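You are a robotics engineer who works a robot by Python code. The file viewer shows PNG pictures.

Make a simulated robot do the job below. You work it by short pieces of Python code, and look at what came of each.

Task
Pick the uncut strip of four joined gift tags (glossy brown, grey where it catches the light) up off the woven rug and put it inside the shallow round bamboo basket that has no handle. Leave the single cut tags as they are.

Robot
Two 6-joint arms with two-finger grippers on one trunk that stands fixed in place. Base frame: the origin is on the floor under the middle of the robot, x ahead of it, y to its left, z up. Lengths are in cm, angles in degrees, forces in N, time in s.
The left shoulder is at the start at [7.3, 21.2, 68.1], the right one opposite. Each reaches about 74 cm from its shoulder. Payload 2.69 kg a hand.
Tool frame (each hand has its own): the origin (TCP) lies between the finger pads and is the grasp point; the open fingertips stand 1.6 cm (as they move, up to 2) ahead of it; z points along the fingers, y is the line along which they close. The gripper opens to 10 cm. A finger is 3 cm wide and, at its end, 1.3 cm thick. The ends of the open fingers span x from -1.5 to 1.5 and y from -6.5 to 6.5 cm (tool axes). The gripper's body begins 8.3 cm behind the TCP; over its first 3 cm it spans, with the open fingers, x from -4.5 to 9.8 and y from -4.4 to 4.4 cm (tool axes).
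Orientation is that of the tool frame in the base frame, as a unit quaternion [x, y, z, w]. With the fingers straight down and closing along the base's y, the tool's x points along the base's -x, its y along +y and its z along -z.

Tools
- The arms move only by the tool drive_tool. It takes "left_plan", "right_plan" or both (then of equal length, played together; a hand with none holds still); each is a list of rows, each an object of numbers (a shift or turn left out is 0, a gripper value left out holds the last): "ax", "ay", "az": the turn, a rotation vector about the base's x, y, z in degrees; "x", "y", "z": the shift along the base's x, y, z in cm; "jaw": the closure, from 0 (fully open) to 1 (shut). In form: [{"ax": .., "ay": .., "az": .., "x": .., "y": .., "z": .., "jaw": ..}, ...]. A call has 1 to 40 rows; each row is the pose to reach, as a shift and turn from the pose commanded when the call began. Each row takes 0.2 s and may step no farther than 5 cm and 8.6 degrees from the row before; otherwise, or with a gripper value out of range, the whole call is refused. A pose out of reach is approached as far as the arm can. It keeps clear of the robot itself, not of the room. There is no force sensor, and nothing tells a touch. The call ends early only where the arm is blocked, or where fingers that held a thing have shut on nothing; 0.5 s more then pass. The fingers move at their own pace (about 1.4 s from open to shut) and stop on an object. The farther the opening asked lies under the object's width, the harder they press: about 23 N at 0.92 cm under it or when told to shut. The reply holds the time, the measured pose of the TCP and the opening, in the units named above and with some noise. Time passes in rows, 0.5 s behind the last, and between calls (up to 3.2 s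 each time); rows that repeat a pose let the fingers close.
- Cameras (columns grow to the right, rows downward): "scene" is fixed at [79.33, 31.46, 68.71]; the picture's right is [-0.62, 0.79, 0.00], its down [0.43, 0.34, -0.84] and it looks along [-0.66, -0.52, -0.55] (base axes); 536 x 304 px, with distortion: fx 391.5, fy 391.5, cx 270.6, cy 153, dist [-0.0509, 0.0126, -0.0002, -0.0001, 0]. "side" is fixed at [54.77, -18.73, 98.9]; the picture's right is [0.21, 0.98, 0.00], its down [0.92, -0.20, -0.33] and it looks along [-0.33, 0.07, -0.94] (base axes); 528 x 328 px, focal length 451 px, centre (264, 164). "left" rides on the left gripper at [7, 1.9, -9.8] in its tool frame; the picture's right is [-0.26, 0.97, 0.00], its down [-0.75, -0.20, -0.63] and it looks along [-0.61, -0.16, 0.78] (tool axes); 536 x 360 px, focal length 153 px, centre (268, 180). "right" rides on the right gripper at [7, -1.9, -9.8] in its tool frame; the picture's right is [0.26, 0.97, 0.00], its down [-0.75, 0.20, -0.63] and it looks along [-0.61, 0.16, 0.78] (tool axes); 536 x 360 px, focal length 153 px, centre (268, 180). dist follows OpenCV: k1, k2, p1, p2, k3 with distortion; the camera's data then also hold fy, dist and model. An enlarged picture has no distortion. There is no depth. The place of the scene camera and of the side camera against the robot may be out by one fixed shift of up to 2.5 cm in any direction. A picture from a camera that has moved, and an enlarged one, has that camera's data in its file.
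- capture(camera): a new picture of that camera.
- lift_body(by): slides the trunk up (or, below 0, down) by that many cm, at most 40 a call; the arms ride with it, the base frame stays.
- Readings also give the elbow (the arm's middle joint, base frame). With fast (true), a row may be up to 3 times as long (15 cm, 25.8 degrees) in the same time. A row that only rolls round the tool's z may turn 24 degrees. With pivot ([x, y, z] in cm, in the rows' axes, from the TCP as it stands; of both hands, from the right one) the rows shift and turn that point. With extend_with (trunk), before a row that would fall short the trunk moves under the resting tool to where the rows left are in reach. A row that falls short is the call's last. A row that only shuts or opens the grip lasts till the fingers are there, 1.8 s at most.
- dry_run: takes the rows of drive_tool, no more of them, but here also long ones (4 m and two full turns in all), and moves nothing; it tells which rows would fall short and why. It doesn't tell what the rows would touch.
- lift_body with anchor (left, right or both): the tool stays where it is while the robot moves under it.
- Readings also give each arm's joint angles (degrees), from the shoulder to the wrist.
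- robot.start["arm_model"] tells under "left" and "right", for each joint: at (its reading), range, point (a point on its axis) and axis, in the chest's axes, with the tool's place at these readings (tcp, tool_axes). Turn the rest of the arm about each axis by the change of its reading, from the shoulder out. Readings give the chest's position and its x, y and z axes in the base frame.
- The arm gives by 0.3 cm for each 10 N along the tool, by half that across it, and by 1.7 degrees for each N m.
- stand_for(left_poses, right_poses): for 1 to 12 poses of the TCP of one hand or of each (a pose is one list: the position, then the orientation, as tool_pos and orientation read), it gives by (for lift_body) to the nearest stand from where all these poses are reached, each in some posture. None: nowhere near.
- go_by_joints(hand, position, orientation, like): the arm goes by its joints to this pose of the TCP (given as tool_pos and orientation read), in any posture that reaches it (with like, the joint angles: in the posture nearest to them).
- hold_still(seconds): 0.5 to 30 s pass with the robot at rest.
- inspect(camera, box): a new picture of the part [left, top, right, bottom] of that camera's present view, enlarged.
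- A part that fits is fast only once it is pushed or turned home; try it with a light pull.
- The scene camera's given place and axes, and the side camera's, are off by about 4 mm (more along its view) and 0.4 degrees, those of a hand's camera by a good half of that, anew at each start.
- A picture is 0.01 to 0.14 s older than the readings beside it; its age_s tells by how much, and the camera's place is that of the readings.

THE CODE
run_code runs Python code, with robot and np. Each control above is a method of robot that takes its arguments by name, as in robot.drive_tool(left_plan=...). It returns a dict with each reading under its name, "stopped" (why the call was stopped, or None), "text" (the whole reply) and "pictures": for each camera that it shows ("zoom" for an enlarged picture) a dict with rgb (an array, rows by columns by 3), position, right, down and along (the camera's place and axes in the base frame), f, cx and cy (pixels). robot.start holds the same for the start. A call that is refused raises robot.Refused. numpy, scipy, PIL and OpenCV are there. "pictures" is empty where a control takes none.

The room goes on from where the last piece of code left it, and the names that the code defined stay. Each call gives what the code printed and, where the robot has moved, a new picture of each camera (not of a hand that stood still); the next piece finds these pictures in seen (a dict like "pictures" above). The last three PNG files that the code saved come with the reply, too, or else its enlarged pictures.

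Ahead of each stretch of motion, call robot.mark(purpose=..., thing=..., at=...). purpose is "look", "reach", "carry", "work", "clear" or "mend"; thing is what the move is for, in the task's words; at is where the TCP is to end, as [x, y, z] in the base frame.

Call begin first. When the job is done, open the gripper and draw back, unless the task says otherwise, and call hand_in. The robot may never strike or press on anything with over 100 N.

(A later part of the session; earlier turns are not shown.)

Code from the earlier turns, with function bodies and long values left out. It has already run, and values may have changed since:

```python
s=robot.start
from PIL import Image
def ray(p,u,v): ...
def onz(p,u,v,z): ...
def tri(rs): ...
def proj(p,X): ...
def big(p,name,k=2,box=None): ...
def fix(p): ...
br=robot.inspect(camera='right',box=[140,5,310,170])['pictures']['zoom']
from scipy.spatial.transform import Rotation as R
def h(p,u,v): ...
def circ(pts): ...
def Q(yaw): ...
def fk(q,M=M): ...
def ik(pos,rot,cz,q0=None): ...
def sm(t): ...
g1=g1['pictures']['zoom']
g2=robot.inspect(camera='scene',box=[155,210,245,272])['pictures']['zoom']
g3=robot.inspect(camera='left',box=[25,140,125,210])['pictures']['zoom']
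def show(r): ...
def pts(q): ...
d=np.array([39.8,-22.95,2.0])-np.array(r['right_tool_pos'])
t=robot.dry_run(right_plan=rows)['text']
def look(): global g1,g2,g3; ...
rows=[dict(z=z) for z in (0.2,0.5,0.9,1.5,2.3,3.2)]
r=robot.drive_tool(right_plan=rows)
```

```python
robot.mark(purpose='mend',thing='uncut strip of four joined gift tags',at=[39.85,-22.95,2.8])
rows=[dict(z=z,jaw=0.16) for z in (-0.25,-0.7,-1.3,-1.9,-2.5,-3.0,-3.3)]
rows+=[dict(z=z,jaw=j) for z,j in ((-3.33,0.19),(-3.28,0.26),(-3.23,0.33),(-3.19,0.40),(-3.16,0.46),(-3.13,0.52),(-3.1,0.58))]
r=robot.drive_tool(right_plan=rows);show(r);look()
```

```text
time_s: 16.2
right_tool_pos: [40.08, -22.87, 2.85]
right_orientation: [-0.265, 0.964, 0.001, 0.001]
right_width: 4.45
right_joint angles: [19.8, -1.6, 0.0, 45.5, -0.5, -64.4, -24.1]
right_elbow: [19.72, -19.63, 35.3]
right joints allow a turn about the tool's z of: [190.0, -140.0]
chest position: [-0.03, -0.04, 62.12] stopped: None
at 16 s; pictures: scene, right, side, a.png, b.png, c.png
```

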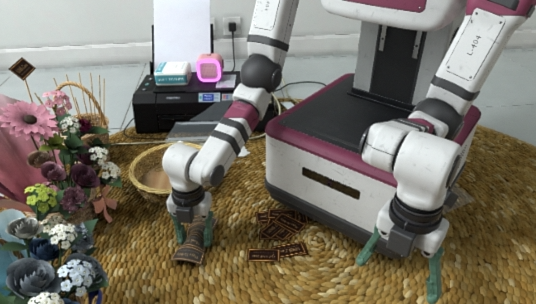

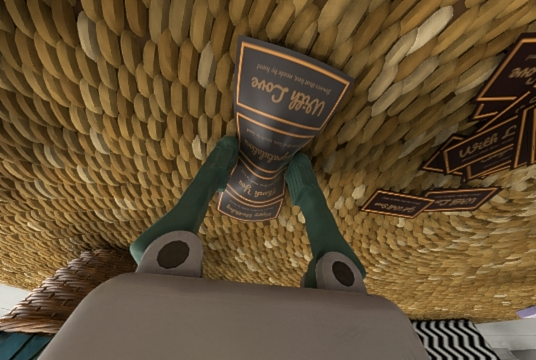

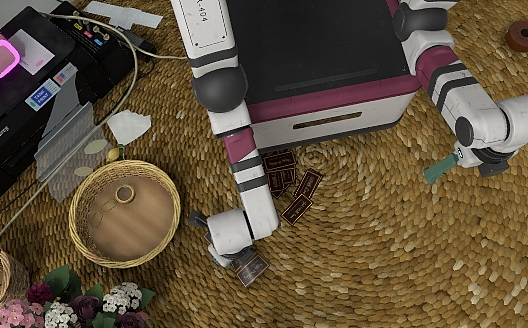

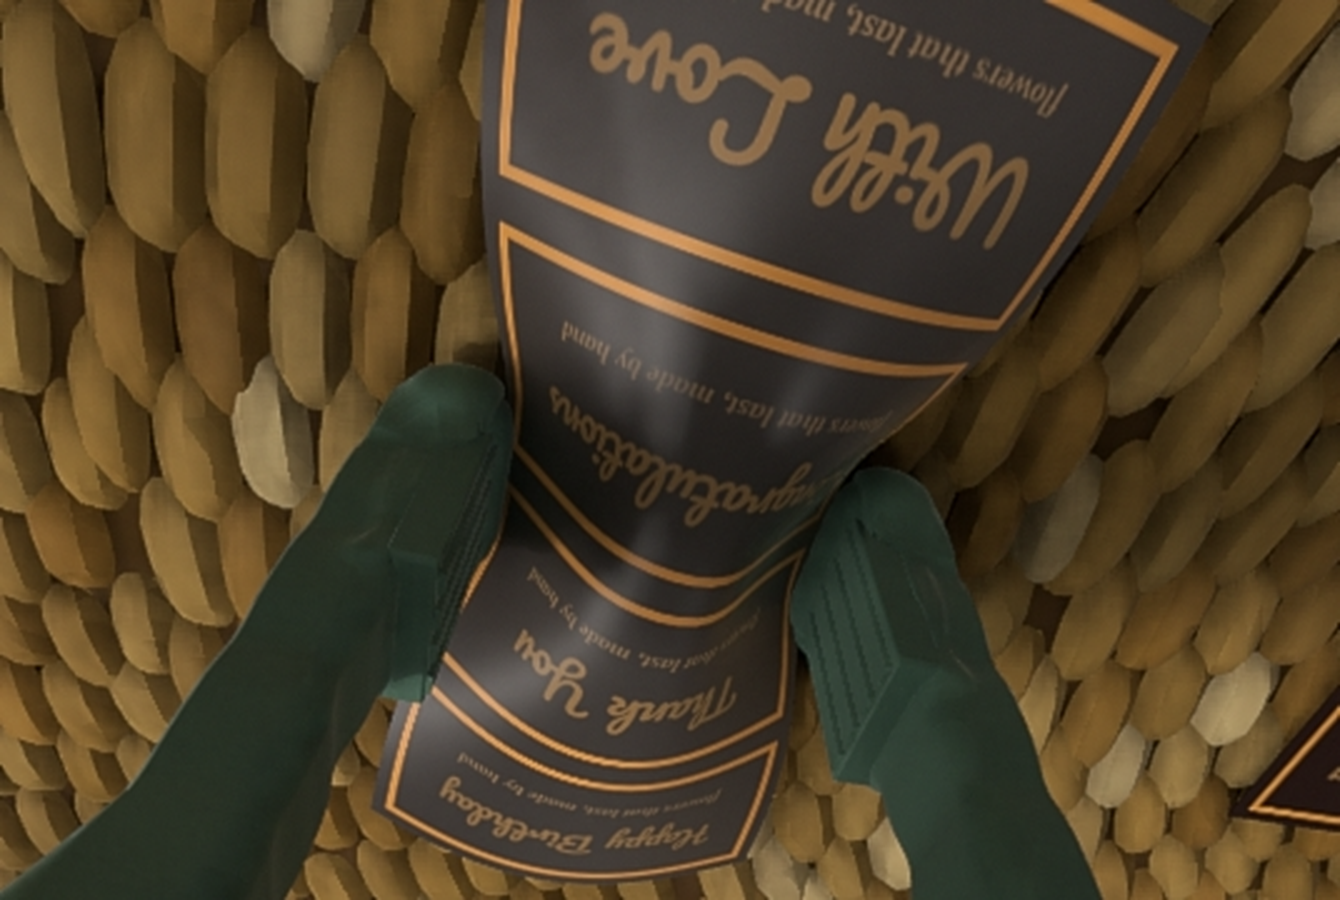

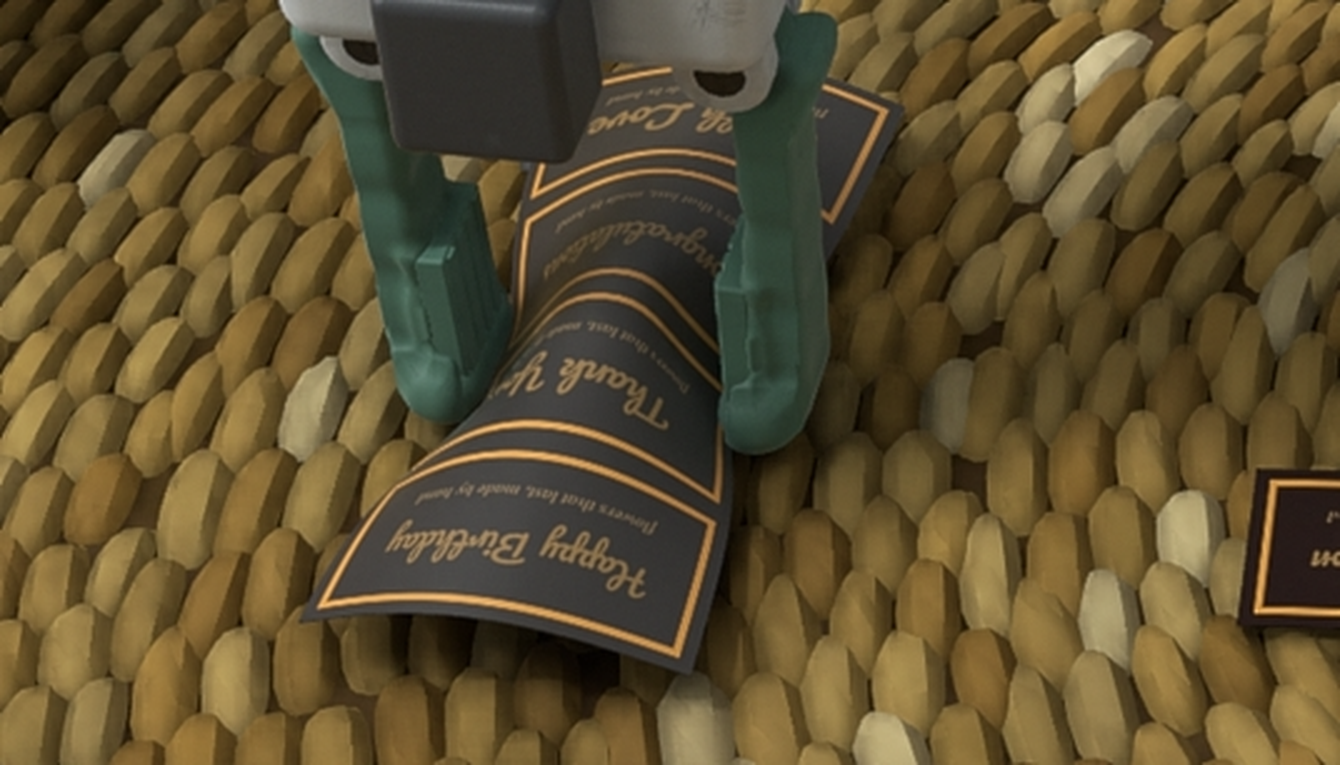

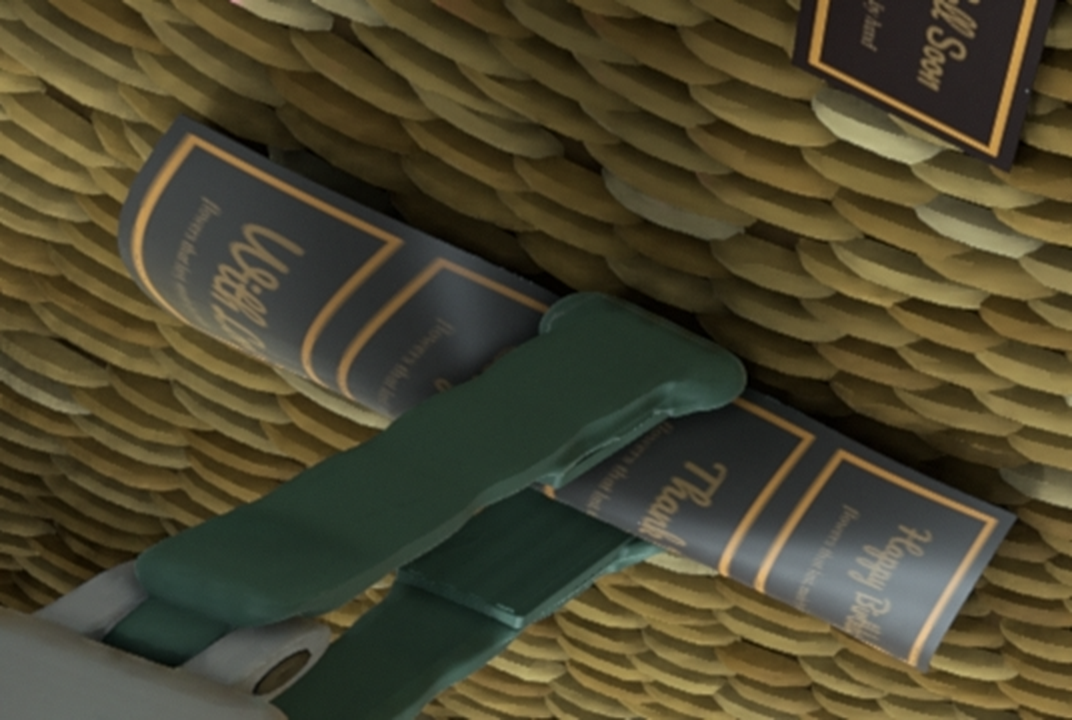

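```python
rows=[dict(z=z,jaw=j) for z,j in ((0.04,0.63),(0.08,0.69),(0.12,0.74))]
r=robot.drive_tool(right_plan=rows);show(r);look()
```

```text
time_s: 17.8
right_tool_pos: [39.99, -22.92, 2.75]
right_orientation: [-0.265, 0.964, 0.0, 0.001]
right_width: 2.77
right_joint angles: [19.8, -1.7, 0.0, 45.4, -0.7, -64.3, -24.2]
right_elbow: [19.72, -19.63, 35.3]
right joints allow a turn about the tool's z of: [190.0, -140.0]
chest position: [-0.0, -0.06, 62.12] stopped: None
at 18 s; pictures: scene, right, side, a.png, b.png, c.png
```

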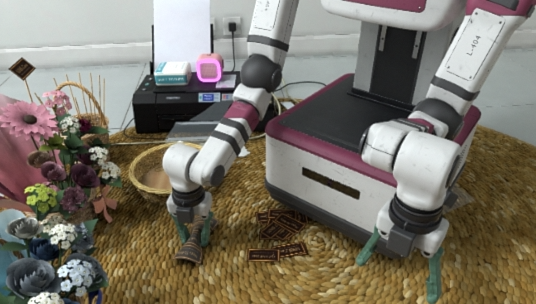

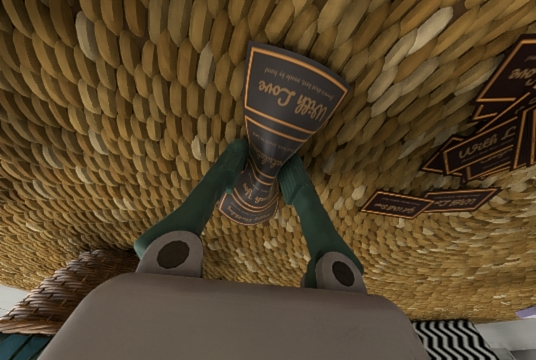

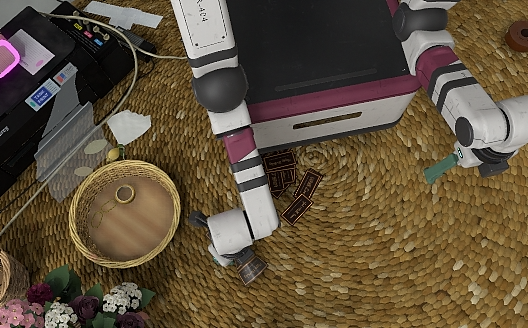

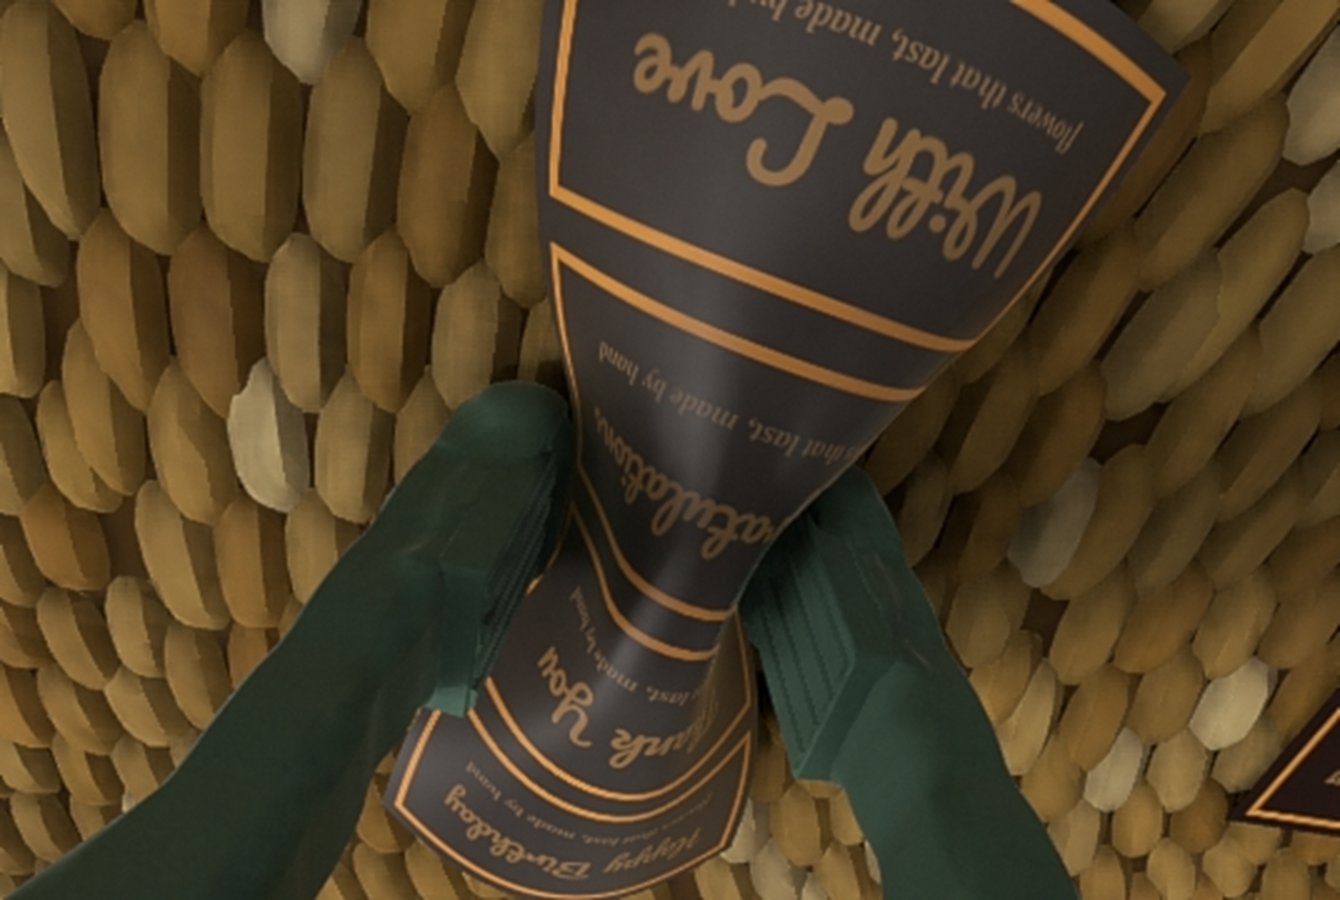

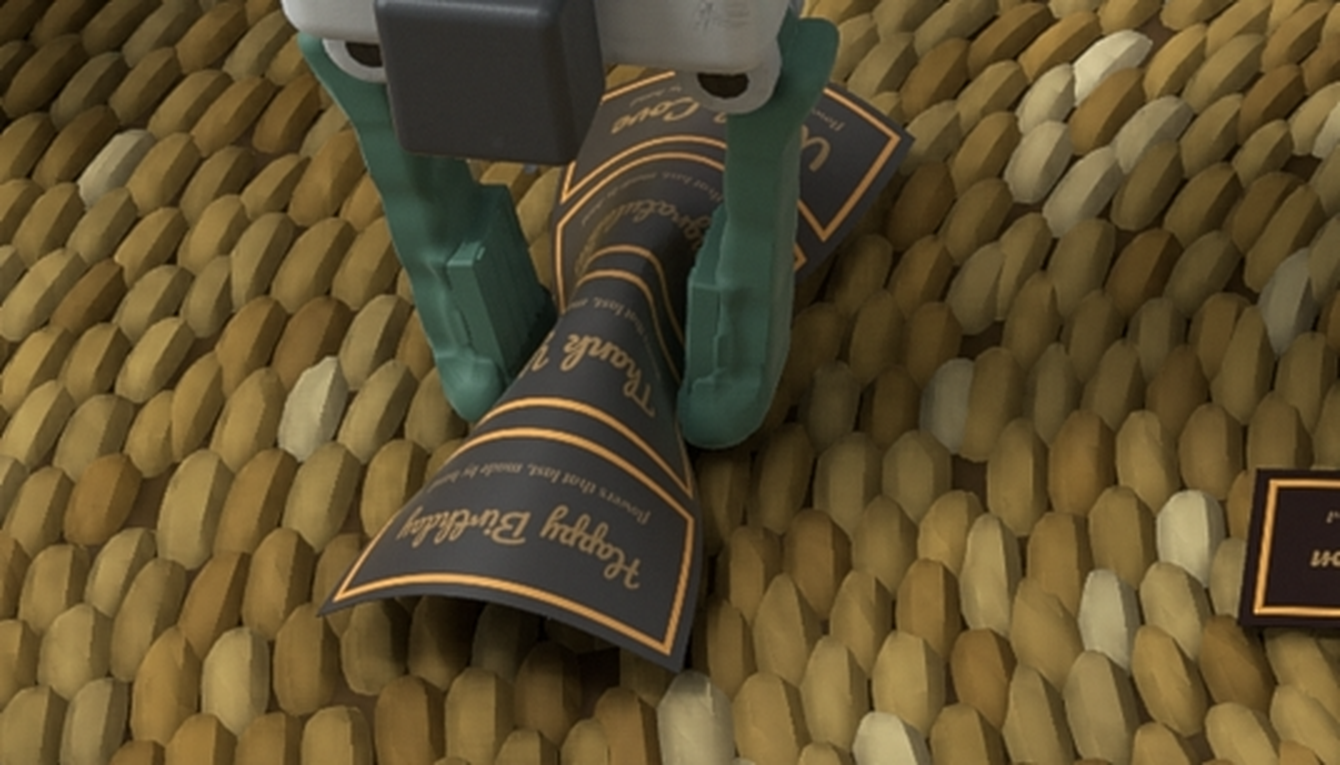

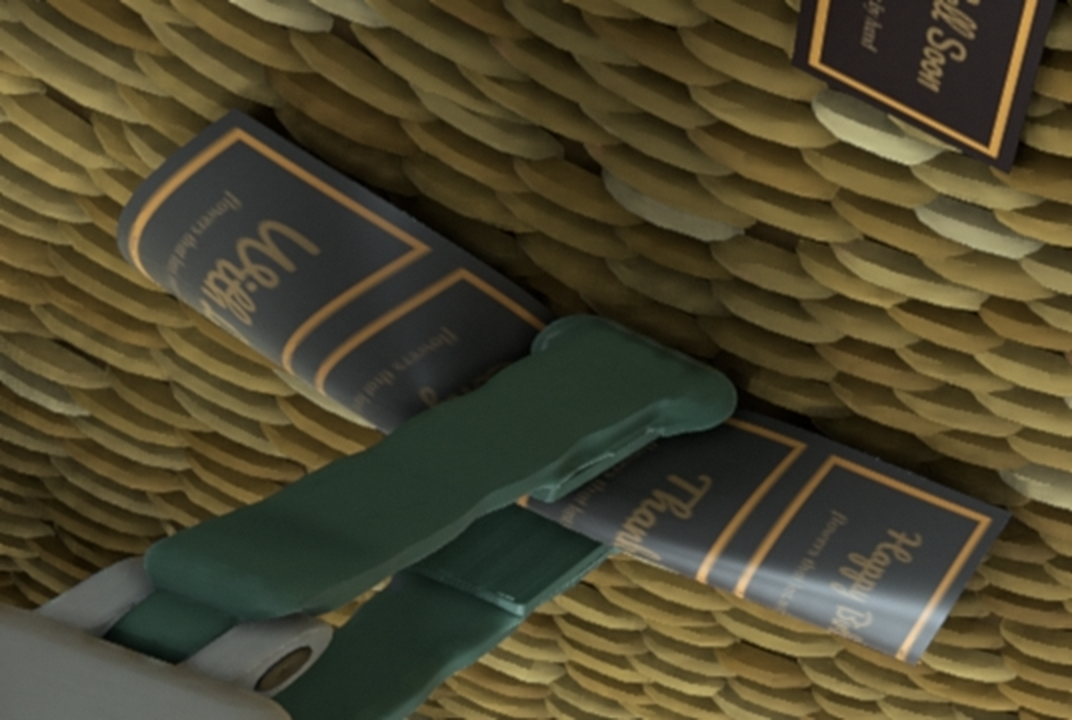

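```python
robot.mark(purpose='carry',thing='uncut strip of four joined gift tags',at=[39.85,-22.95,6.5])
rows=[dict(z=z) for z in (0.2,0.55,1.1,1.9,2.9,4.0)]
r=robot.drive_tool(right_plan=rows);show(r)
g1=robot.inspect(camera='right',box=[165,35,375,235])['pictures']['zoom'];big(g1,'a.png',2)
g2=robot.inspect(camera='scene',box=[150,195,245,272])['pictures']['zoom'];big(g2,'b.png',2)
```

```text
time_s: 19.5
right_tool_pos: [39.72, -22.86, 6.43]
right_orientation: [-0.265, 0.964, 0.0, -0.001]
right_width: 2.72
right_joint angles: [14.8, -2.6, 0.0, 62.8, -2.1, -77.1, -25.3]
right_elbow: [17.07, -19.22, 34.12]
right joints allow a turn about the tool's z of: [190.0, -140.0]
chest position: [0.05, -0.01, 62.09] stopped: None
at 19 s; pictures: scene, right, side, a.png, b.png
```

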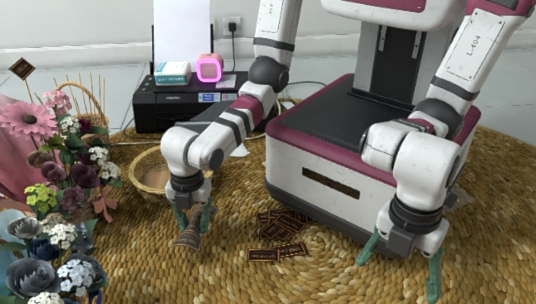

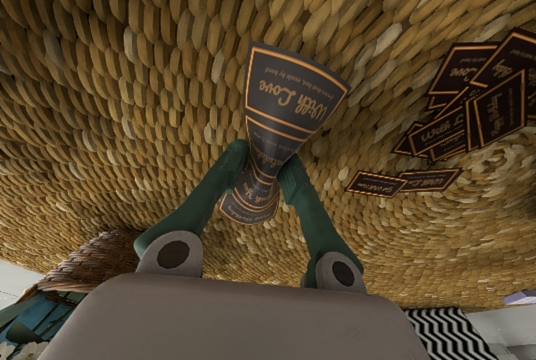

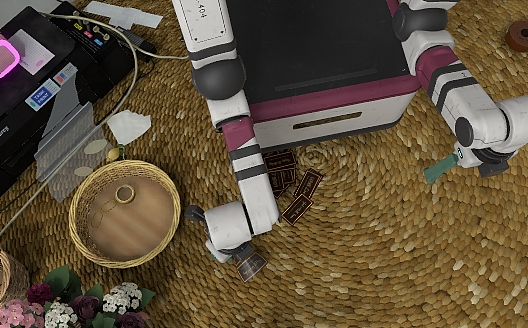

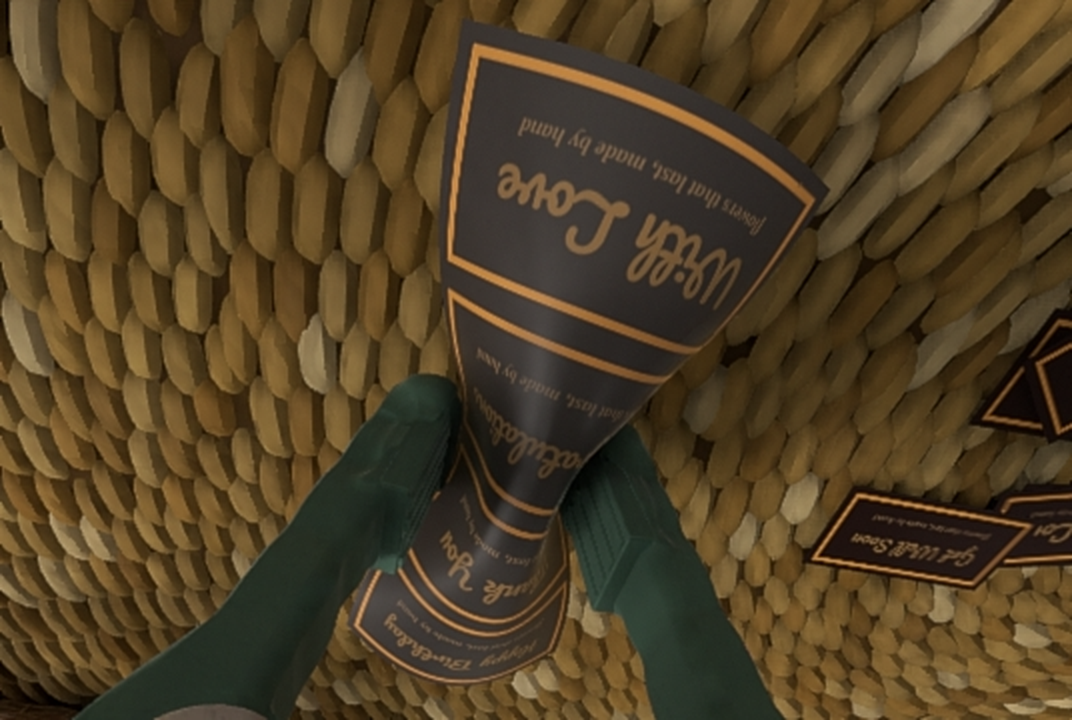

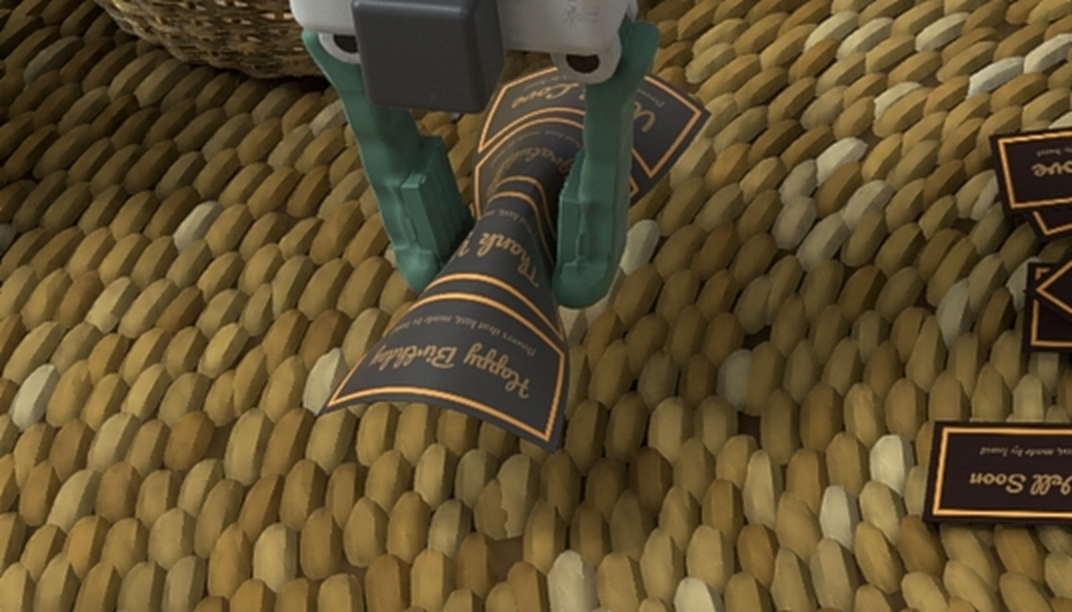

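```python
p=np.array([39.78,-22.9,6.43]);T=np.array([29.15,-43.45,3.8]);d=T-p
cl=lambda t:min(1,max(0,t))
rows=[];N=22
for i in range(1,N+1):
    a=sm(cl((i-1.5)/15.5));ya=sm(cl((i-0.5)/16.5))
    z=5.3*sm(cl(i/5.5))+(d[2]-5.3)*sm(cl((i-14)/8))
    rows.append(dict(x=d[0]*a,y=d[1]*a,z=z,az=-89*ya))
t=robot.dry_run(right_plan=rows)['text'];print(t)
if 'short' not in t:
    robot.mark(purpose='carry',thing='uncut strip of four joined gift tags',at=T.tolist())
    r=robot.drive_tool(right_plan=rows);show(r)
    g1=robot.inspect(camera='right',box=[110,10,420,250])['pictures']['zoom'];big(g1,'a.png',2)
    g2=robot.inspect(camera='scene',box=[115,135,230,210])['pictures']['zoom'];big(g2,'b.png',2)
```

```text
every row is in reach
time_s: 24.7
right_tool_pos: [29.26, -43.32, 3.86]
right_orientation: [0.487, 0.873, 0.001, 0.002]
right_width: 2.72
right_joint angles: [0.5, 23.7, 0.0, 64.2, 25.9, -66.8, 47.5]
right_elbow: [10.12, -32.67, 35.07]
right joints allow a turn about the tool's z of: [120.0, -220.0]
chest position: [0.04, -0.02, 62.1] stopped: None
at 25 s; pictures: scene, right, side, a.png, b.png
```

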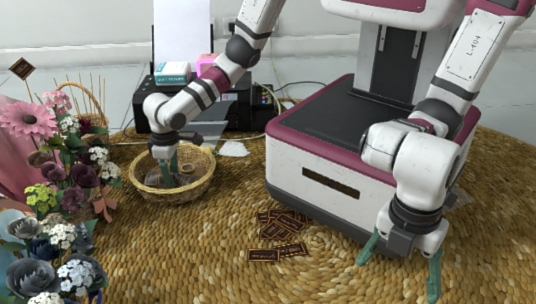

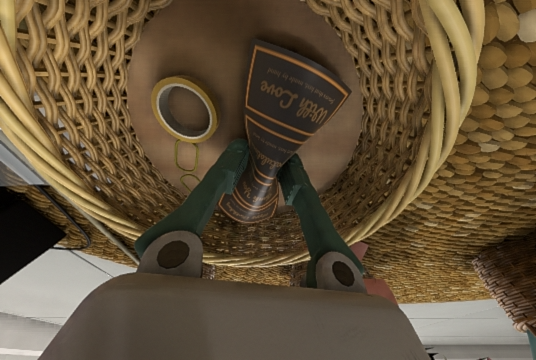

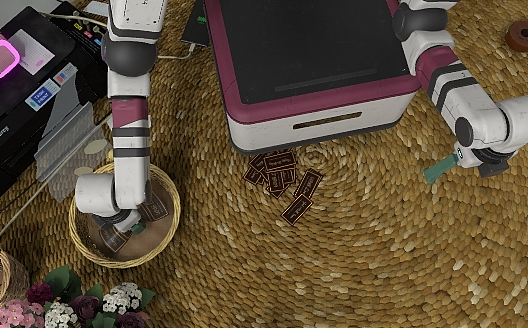

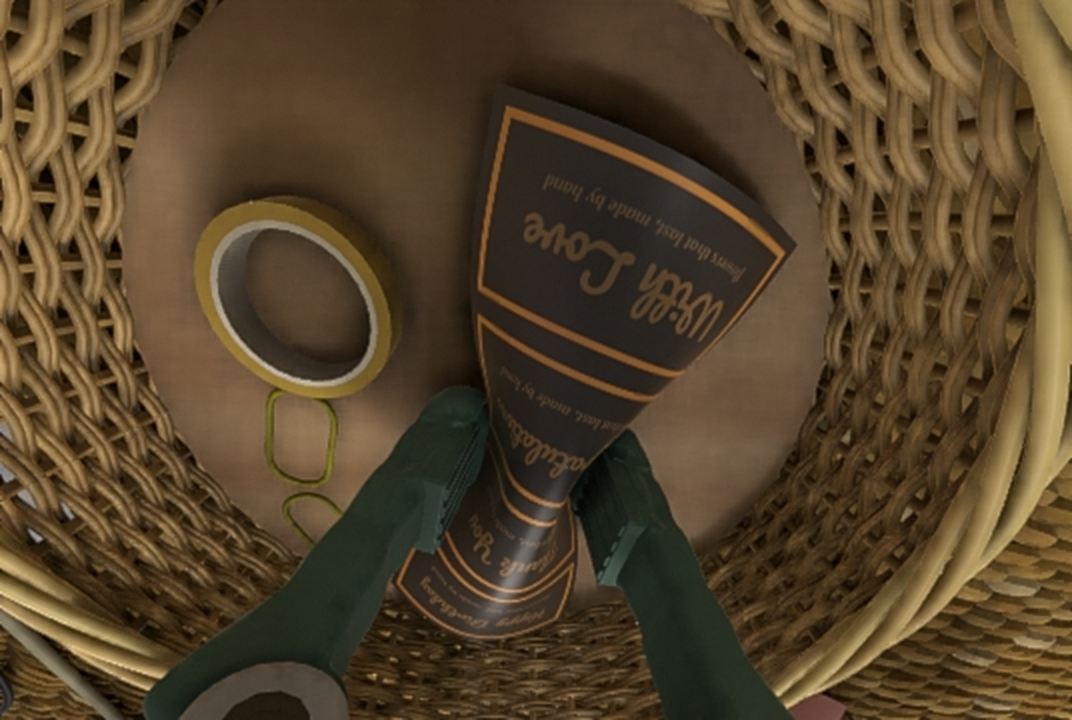

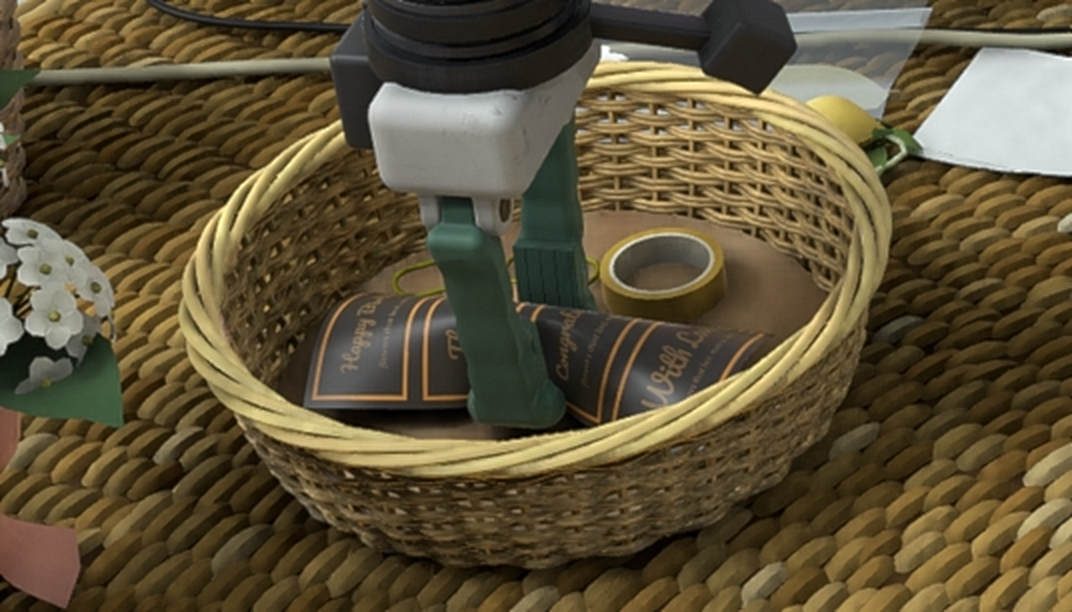

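```python
Rt=R.from_quat(r['right_orientation']);pt=np.array(r['right_tool_pos'])
tp=tri([h(g1,293,298),h(br,567,285)]);print(tp,Rt.inv().apply(onz(g1,293/2,298/2,2.55)-pt))
robot.mark(purpose='clear',thing='uncut strip of four joined gift tags',at=[29.2,-43.4,17.8])
rows=[dict(z=z,jaw=j) for z,j in ((-0.2,0.70),(-0.3,0.64),(-0.3,0.58),(-0.15,0.52),(0.2,0.46),(0.6,0.39),(0.9,0.31),(1.2,0.23),(1.7,0.15),(2.7,0.07),(4.5,0),(7,0),(9.7,0),(12,0),(13.4,0),(14,0))]
t=robot.dry_run(right_plan=rows)['text'];print(t)
if 'short' not in t:
    r=robot.drive_tool(right_plan=rows);show(r)
    g1=robot.inspect(camera='right',box=[150,20,380,210])['pictures']['zoom'];big(g1,'a.png',2)
    g2=robot.inspect(camera='scene',box=[115,135,230,210])['pictures']['zoom'];big(g2,'b.png',2)
    now=robot.capture(camera='side')['pictures']['side']['rgb']
    Image.fromarray(np.hstack([s['pictures']['side']['rgb'][135:240,230:335],now[135:240,230:335]])).resize((1050,525),Image.LANCZOS).save('c.png')
```

```text
(array([ 22.33127079, -44.88394266,   2.1902638 ]), [0.32, 0.32]) [ 2.75688662 -6.66239648  1.27843805]
every row is in reach
time_s: 28.6
right_tool_pos: [29.25, -43.5, 17.74]
right_orientation: [0.487, 0.874, 0.001, -0.001]
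right_width: 9.98
right_joint angles: [-9.5, 37.7, 0.0, 105.0, 37.5, -92.8, 64.6]
right_elbow: [5.03, -38.9, 38.73]
right joints allow a turn about the tool's z of: [100.0, -230.0]
chest position: [0.05, -0.02, 62.09] stopped: None
at 29 s; pictures: scene, right, side, a.png, b.png, c.png
```

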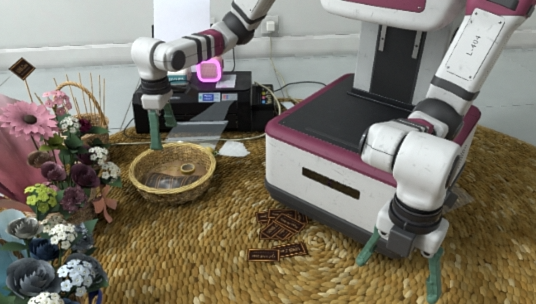

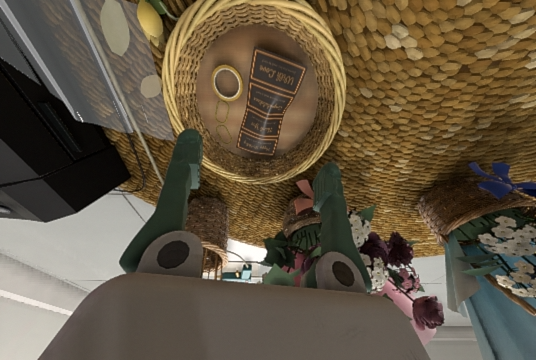

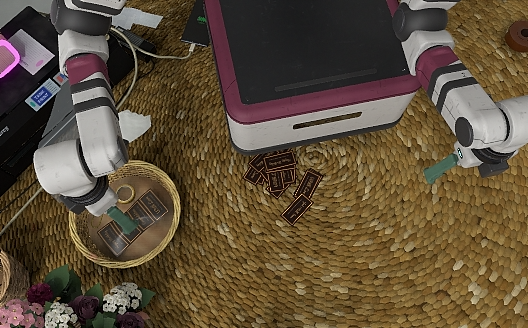

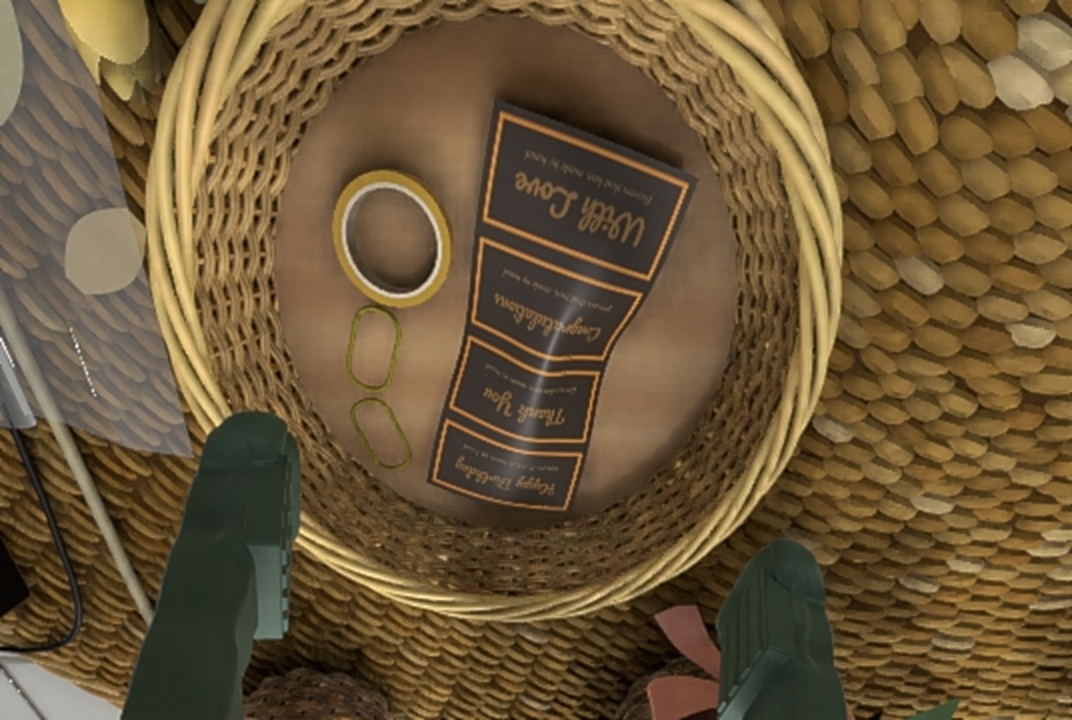

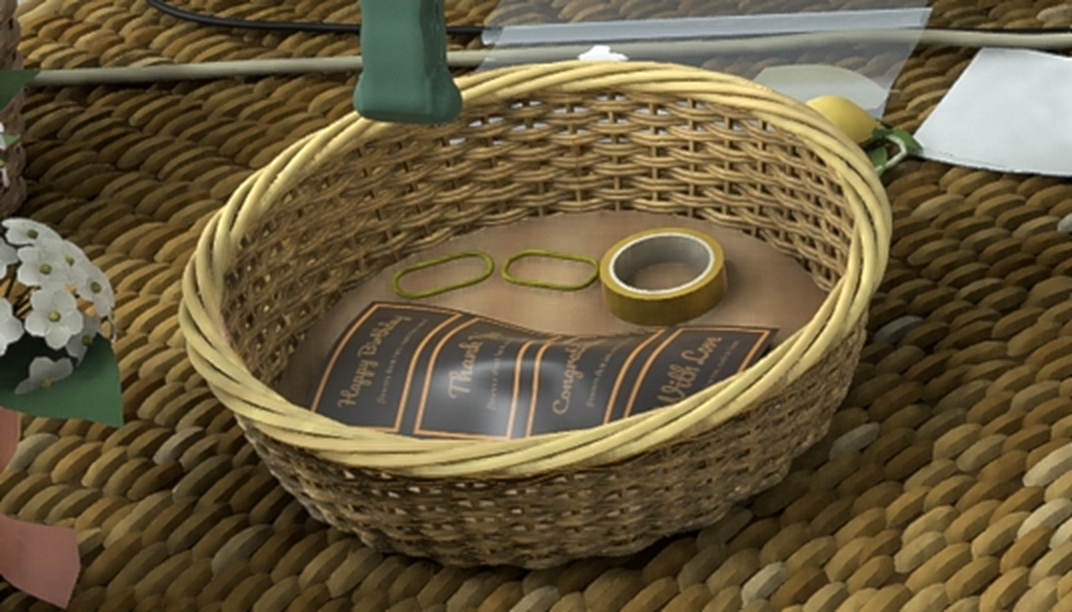

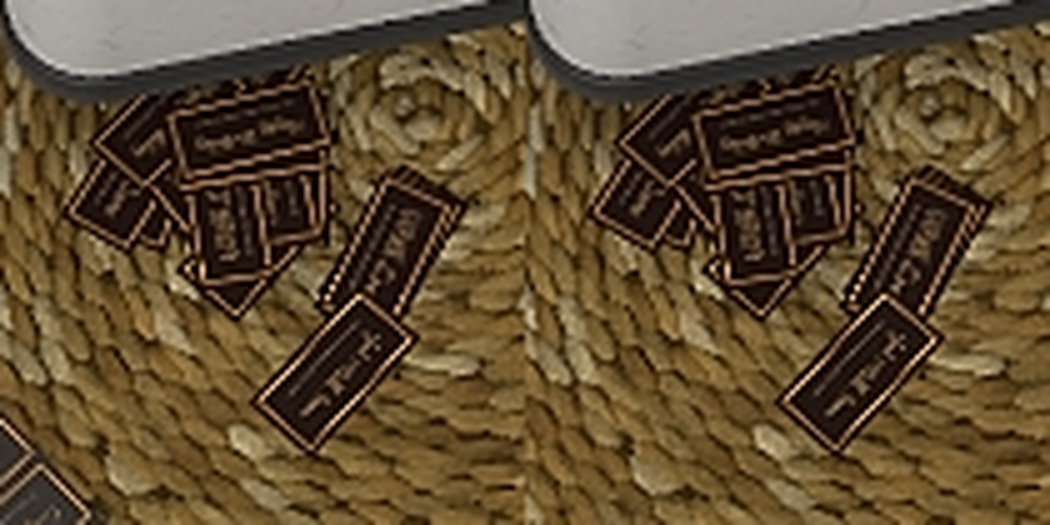

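```python
print('ridge',tri([h(g1,547,368),h(g2,525,375)]))
for c in ((497,99),(699,177),(571,515),(426,483)):
    X=onz(g1,c[0]/2,c[1]/2,2.2);print(X.round(1),round(np.hypot(X[0]-27.9,X[1]+44.3),1))
```

```text
ridge (array([ 29.15843141, -43.18224854,   3.15814799]), [0.3, 0.3])
[ 22.2 -38.9   2.2] 7.8
[ 28.5 -35.3   2.2] 9.0
[ 35.5 -47.6   2.2] 8.3
[ 29.5 -51.5   2.2] 7.3
at 29 s; pictures: none, as the robot has not moved
```

Request:
hand_in()

```text
Handed in.
```

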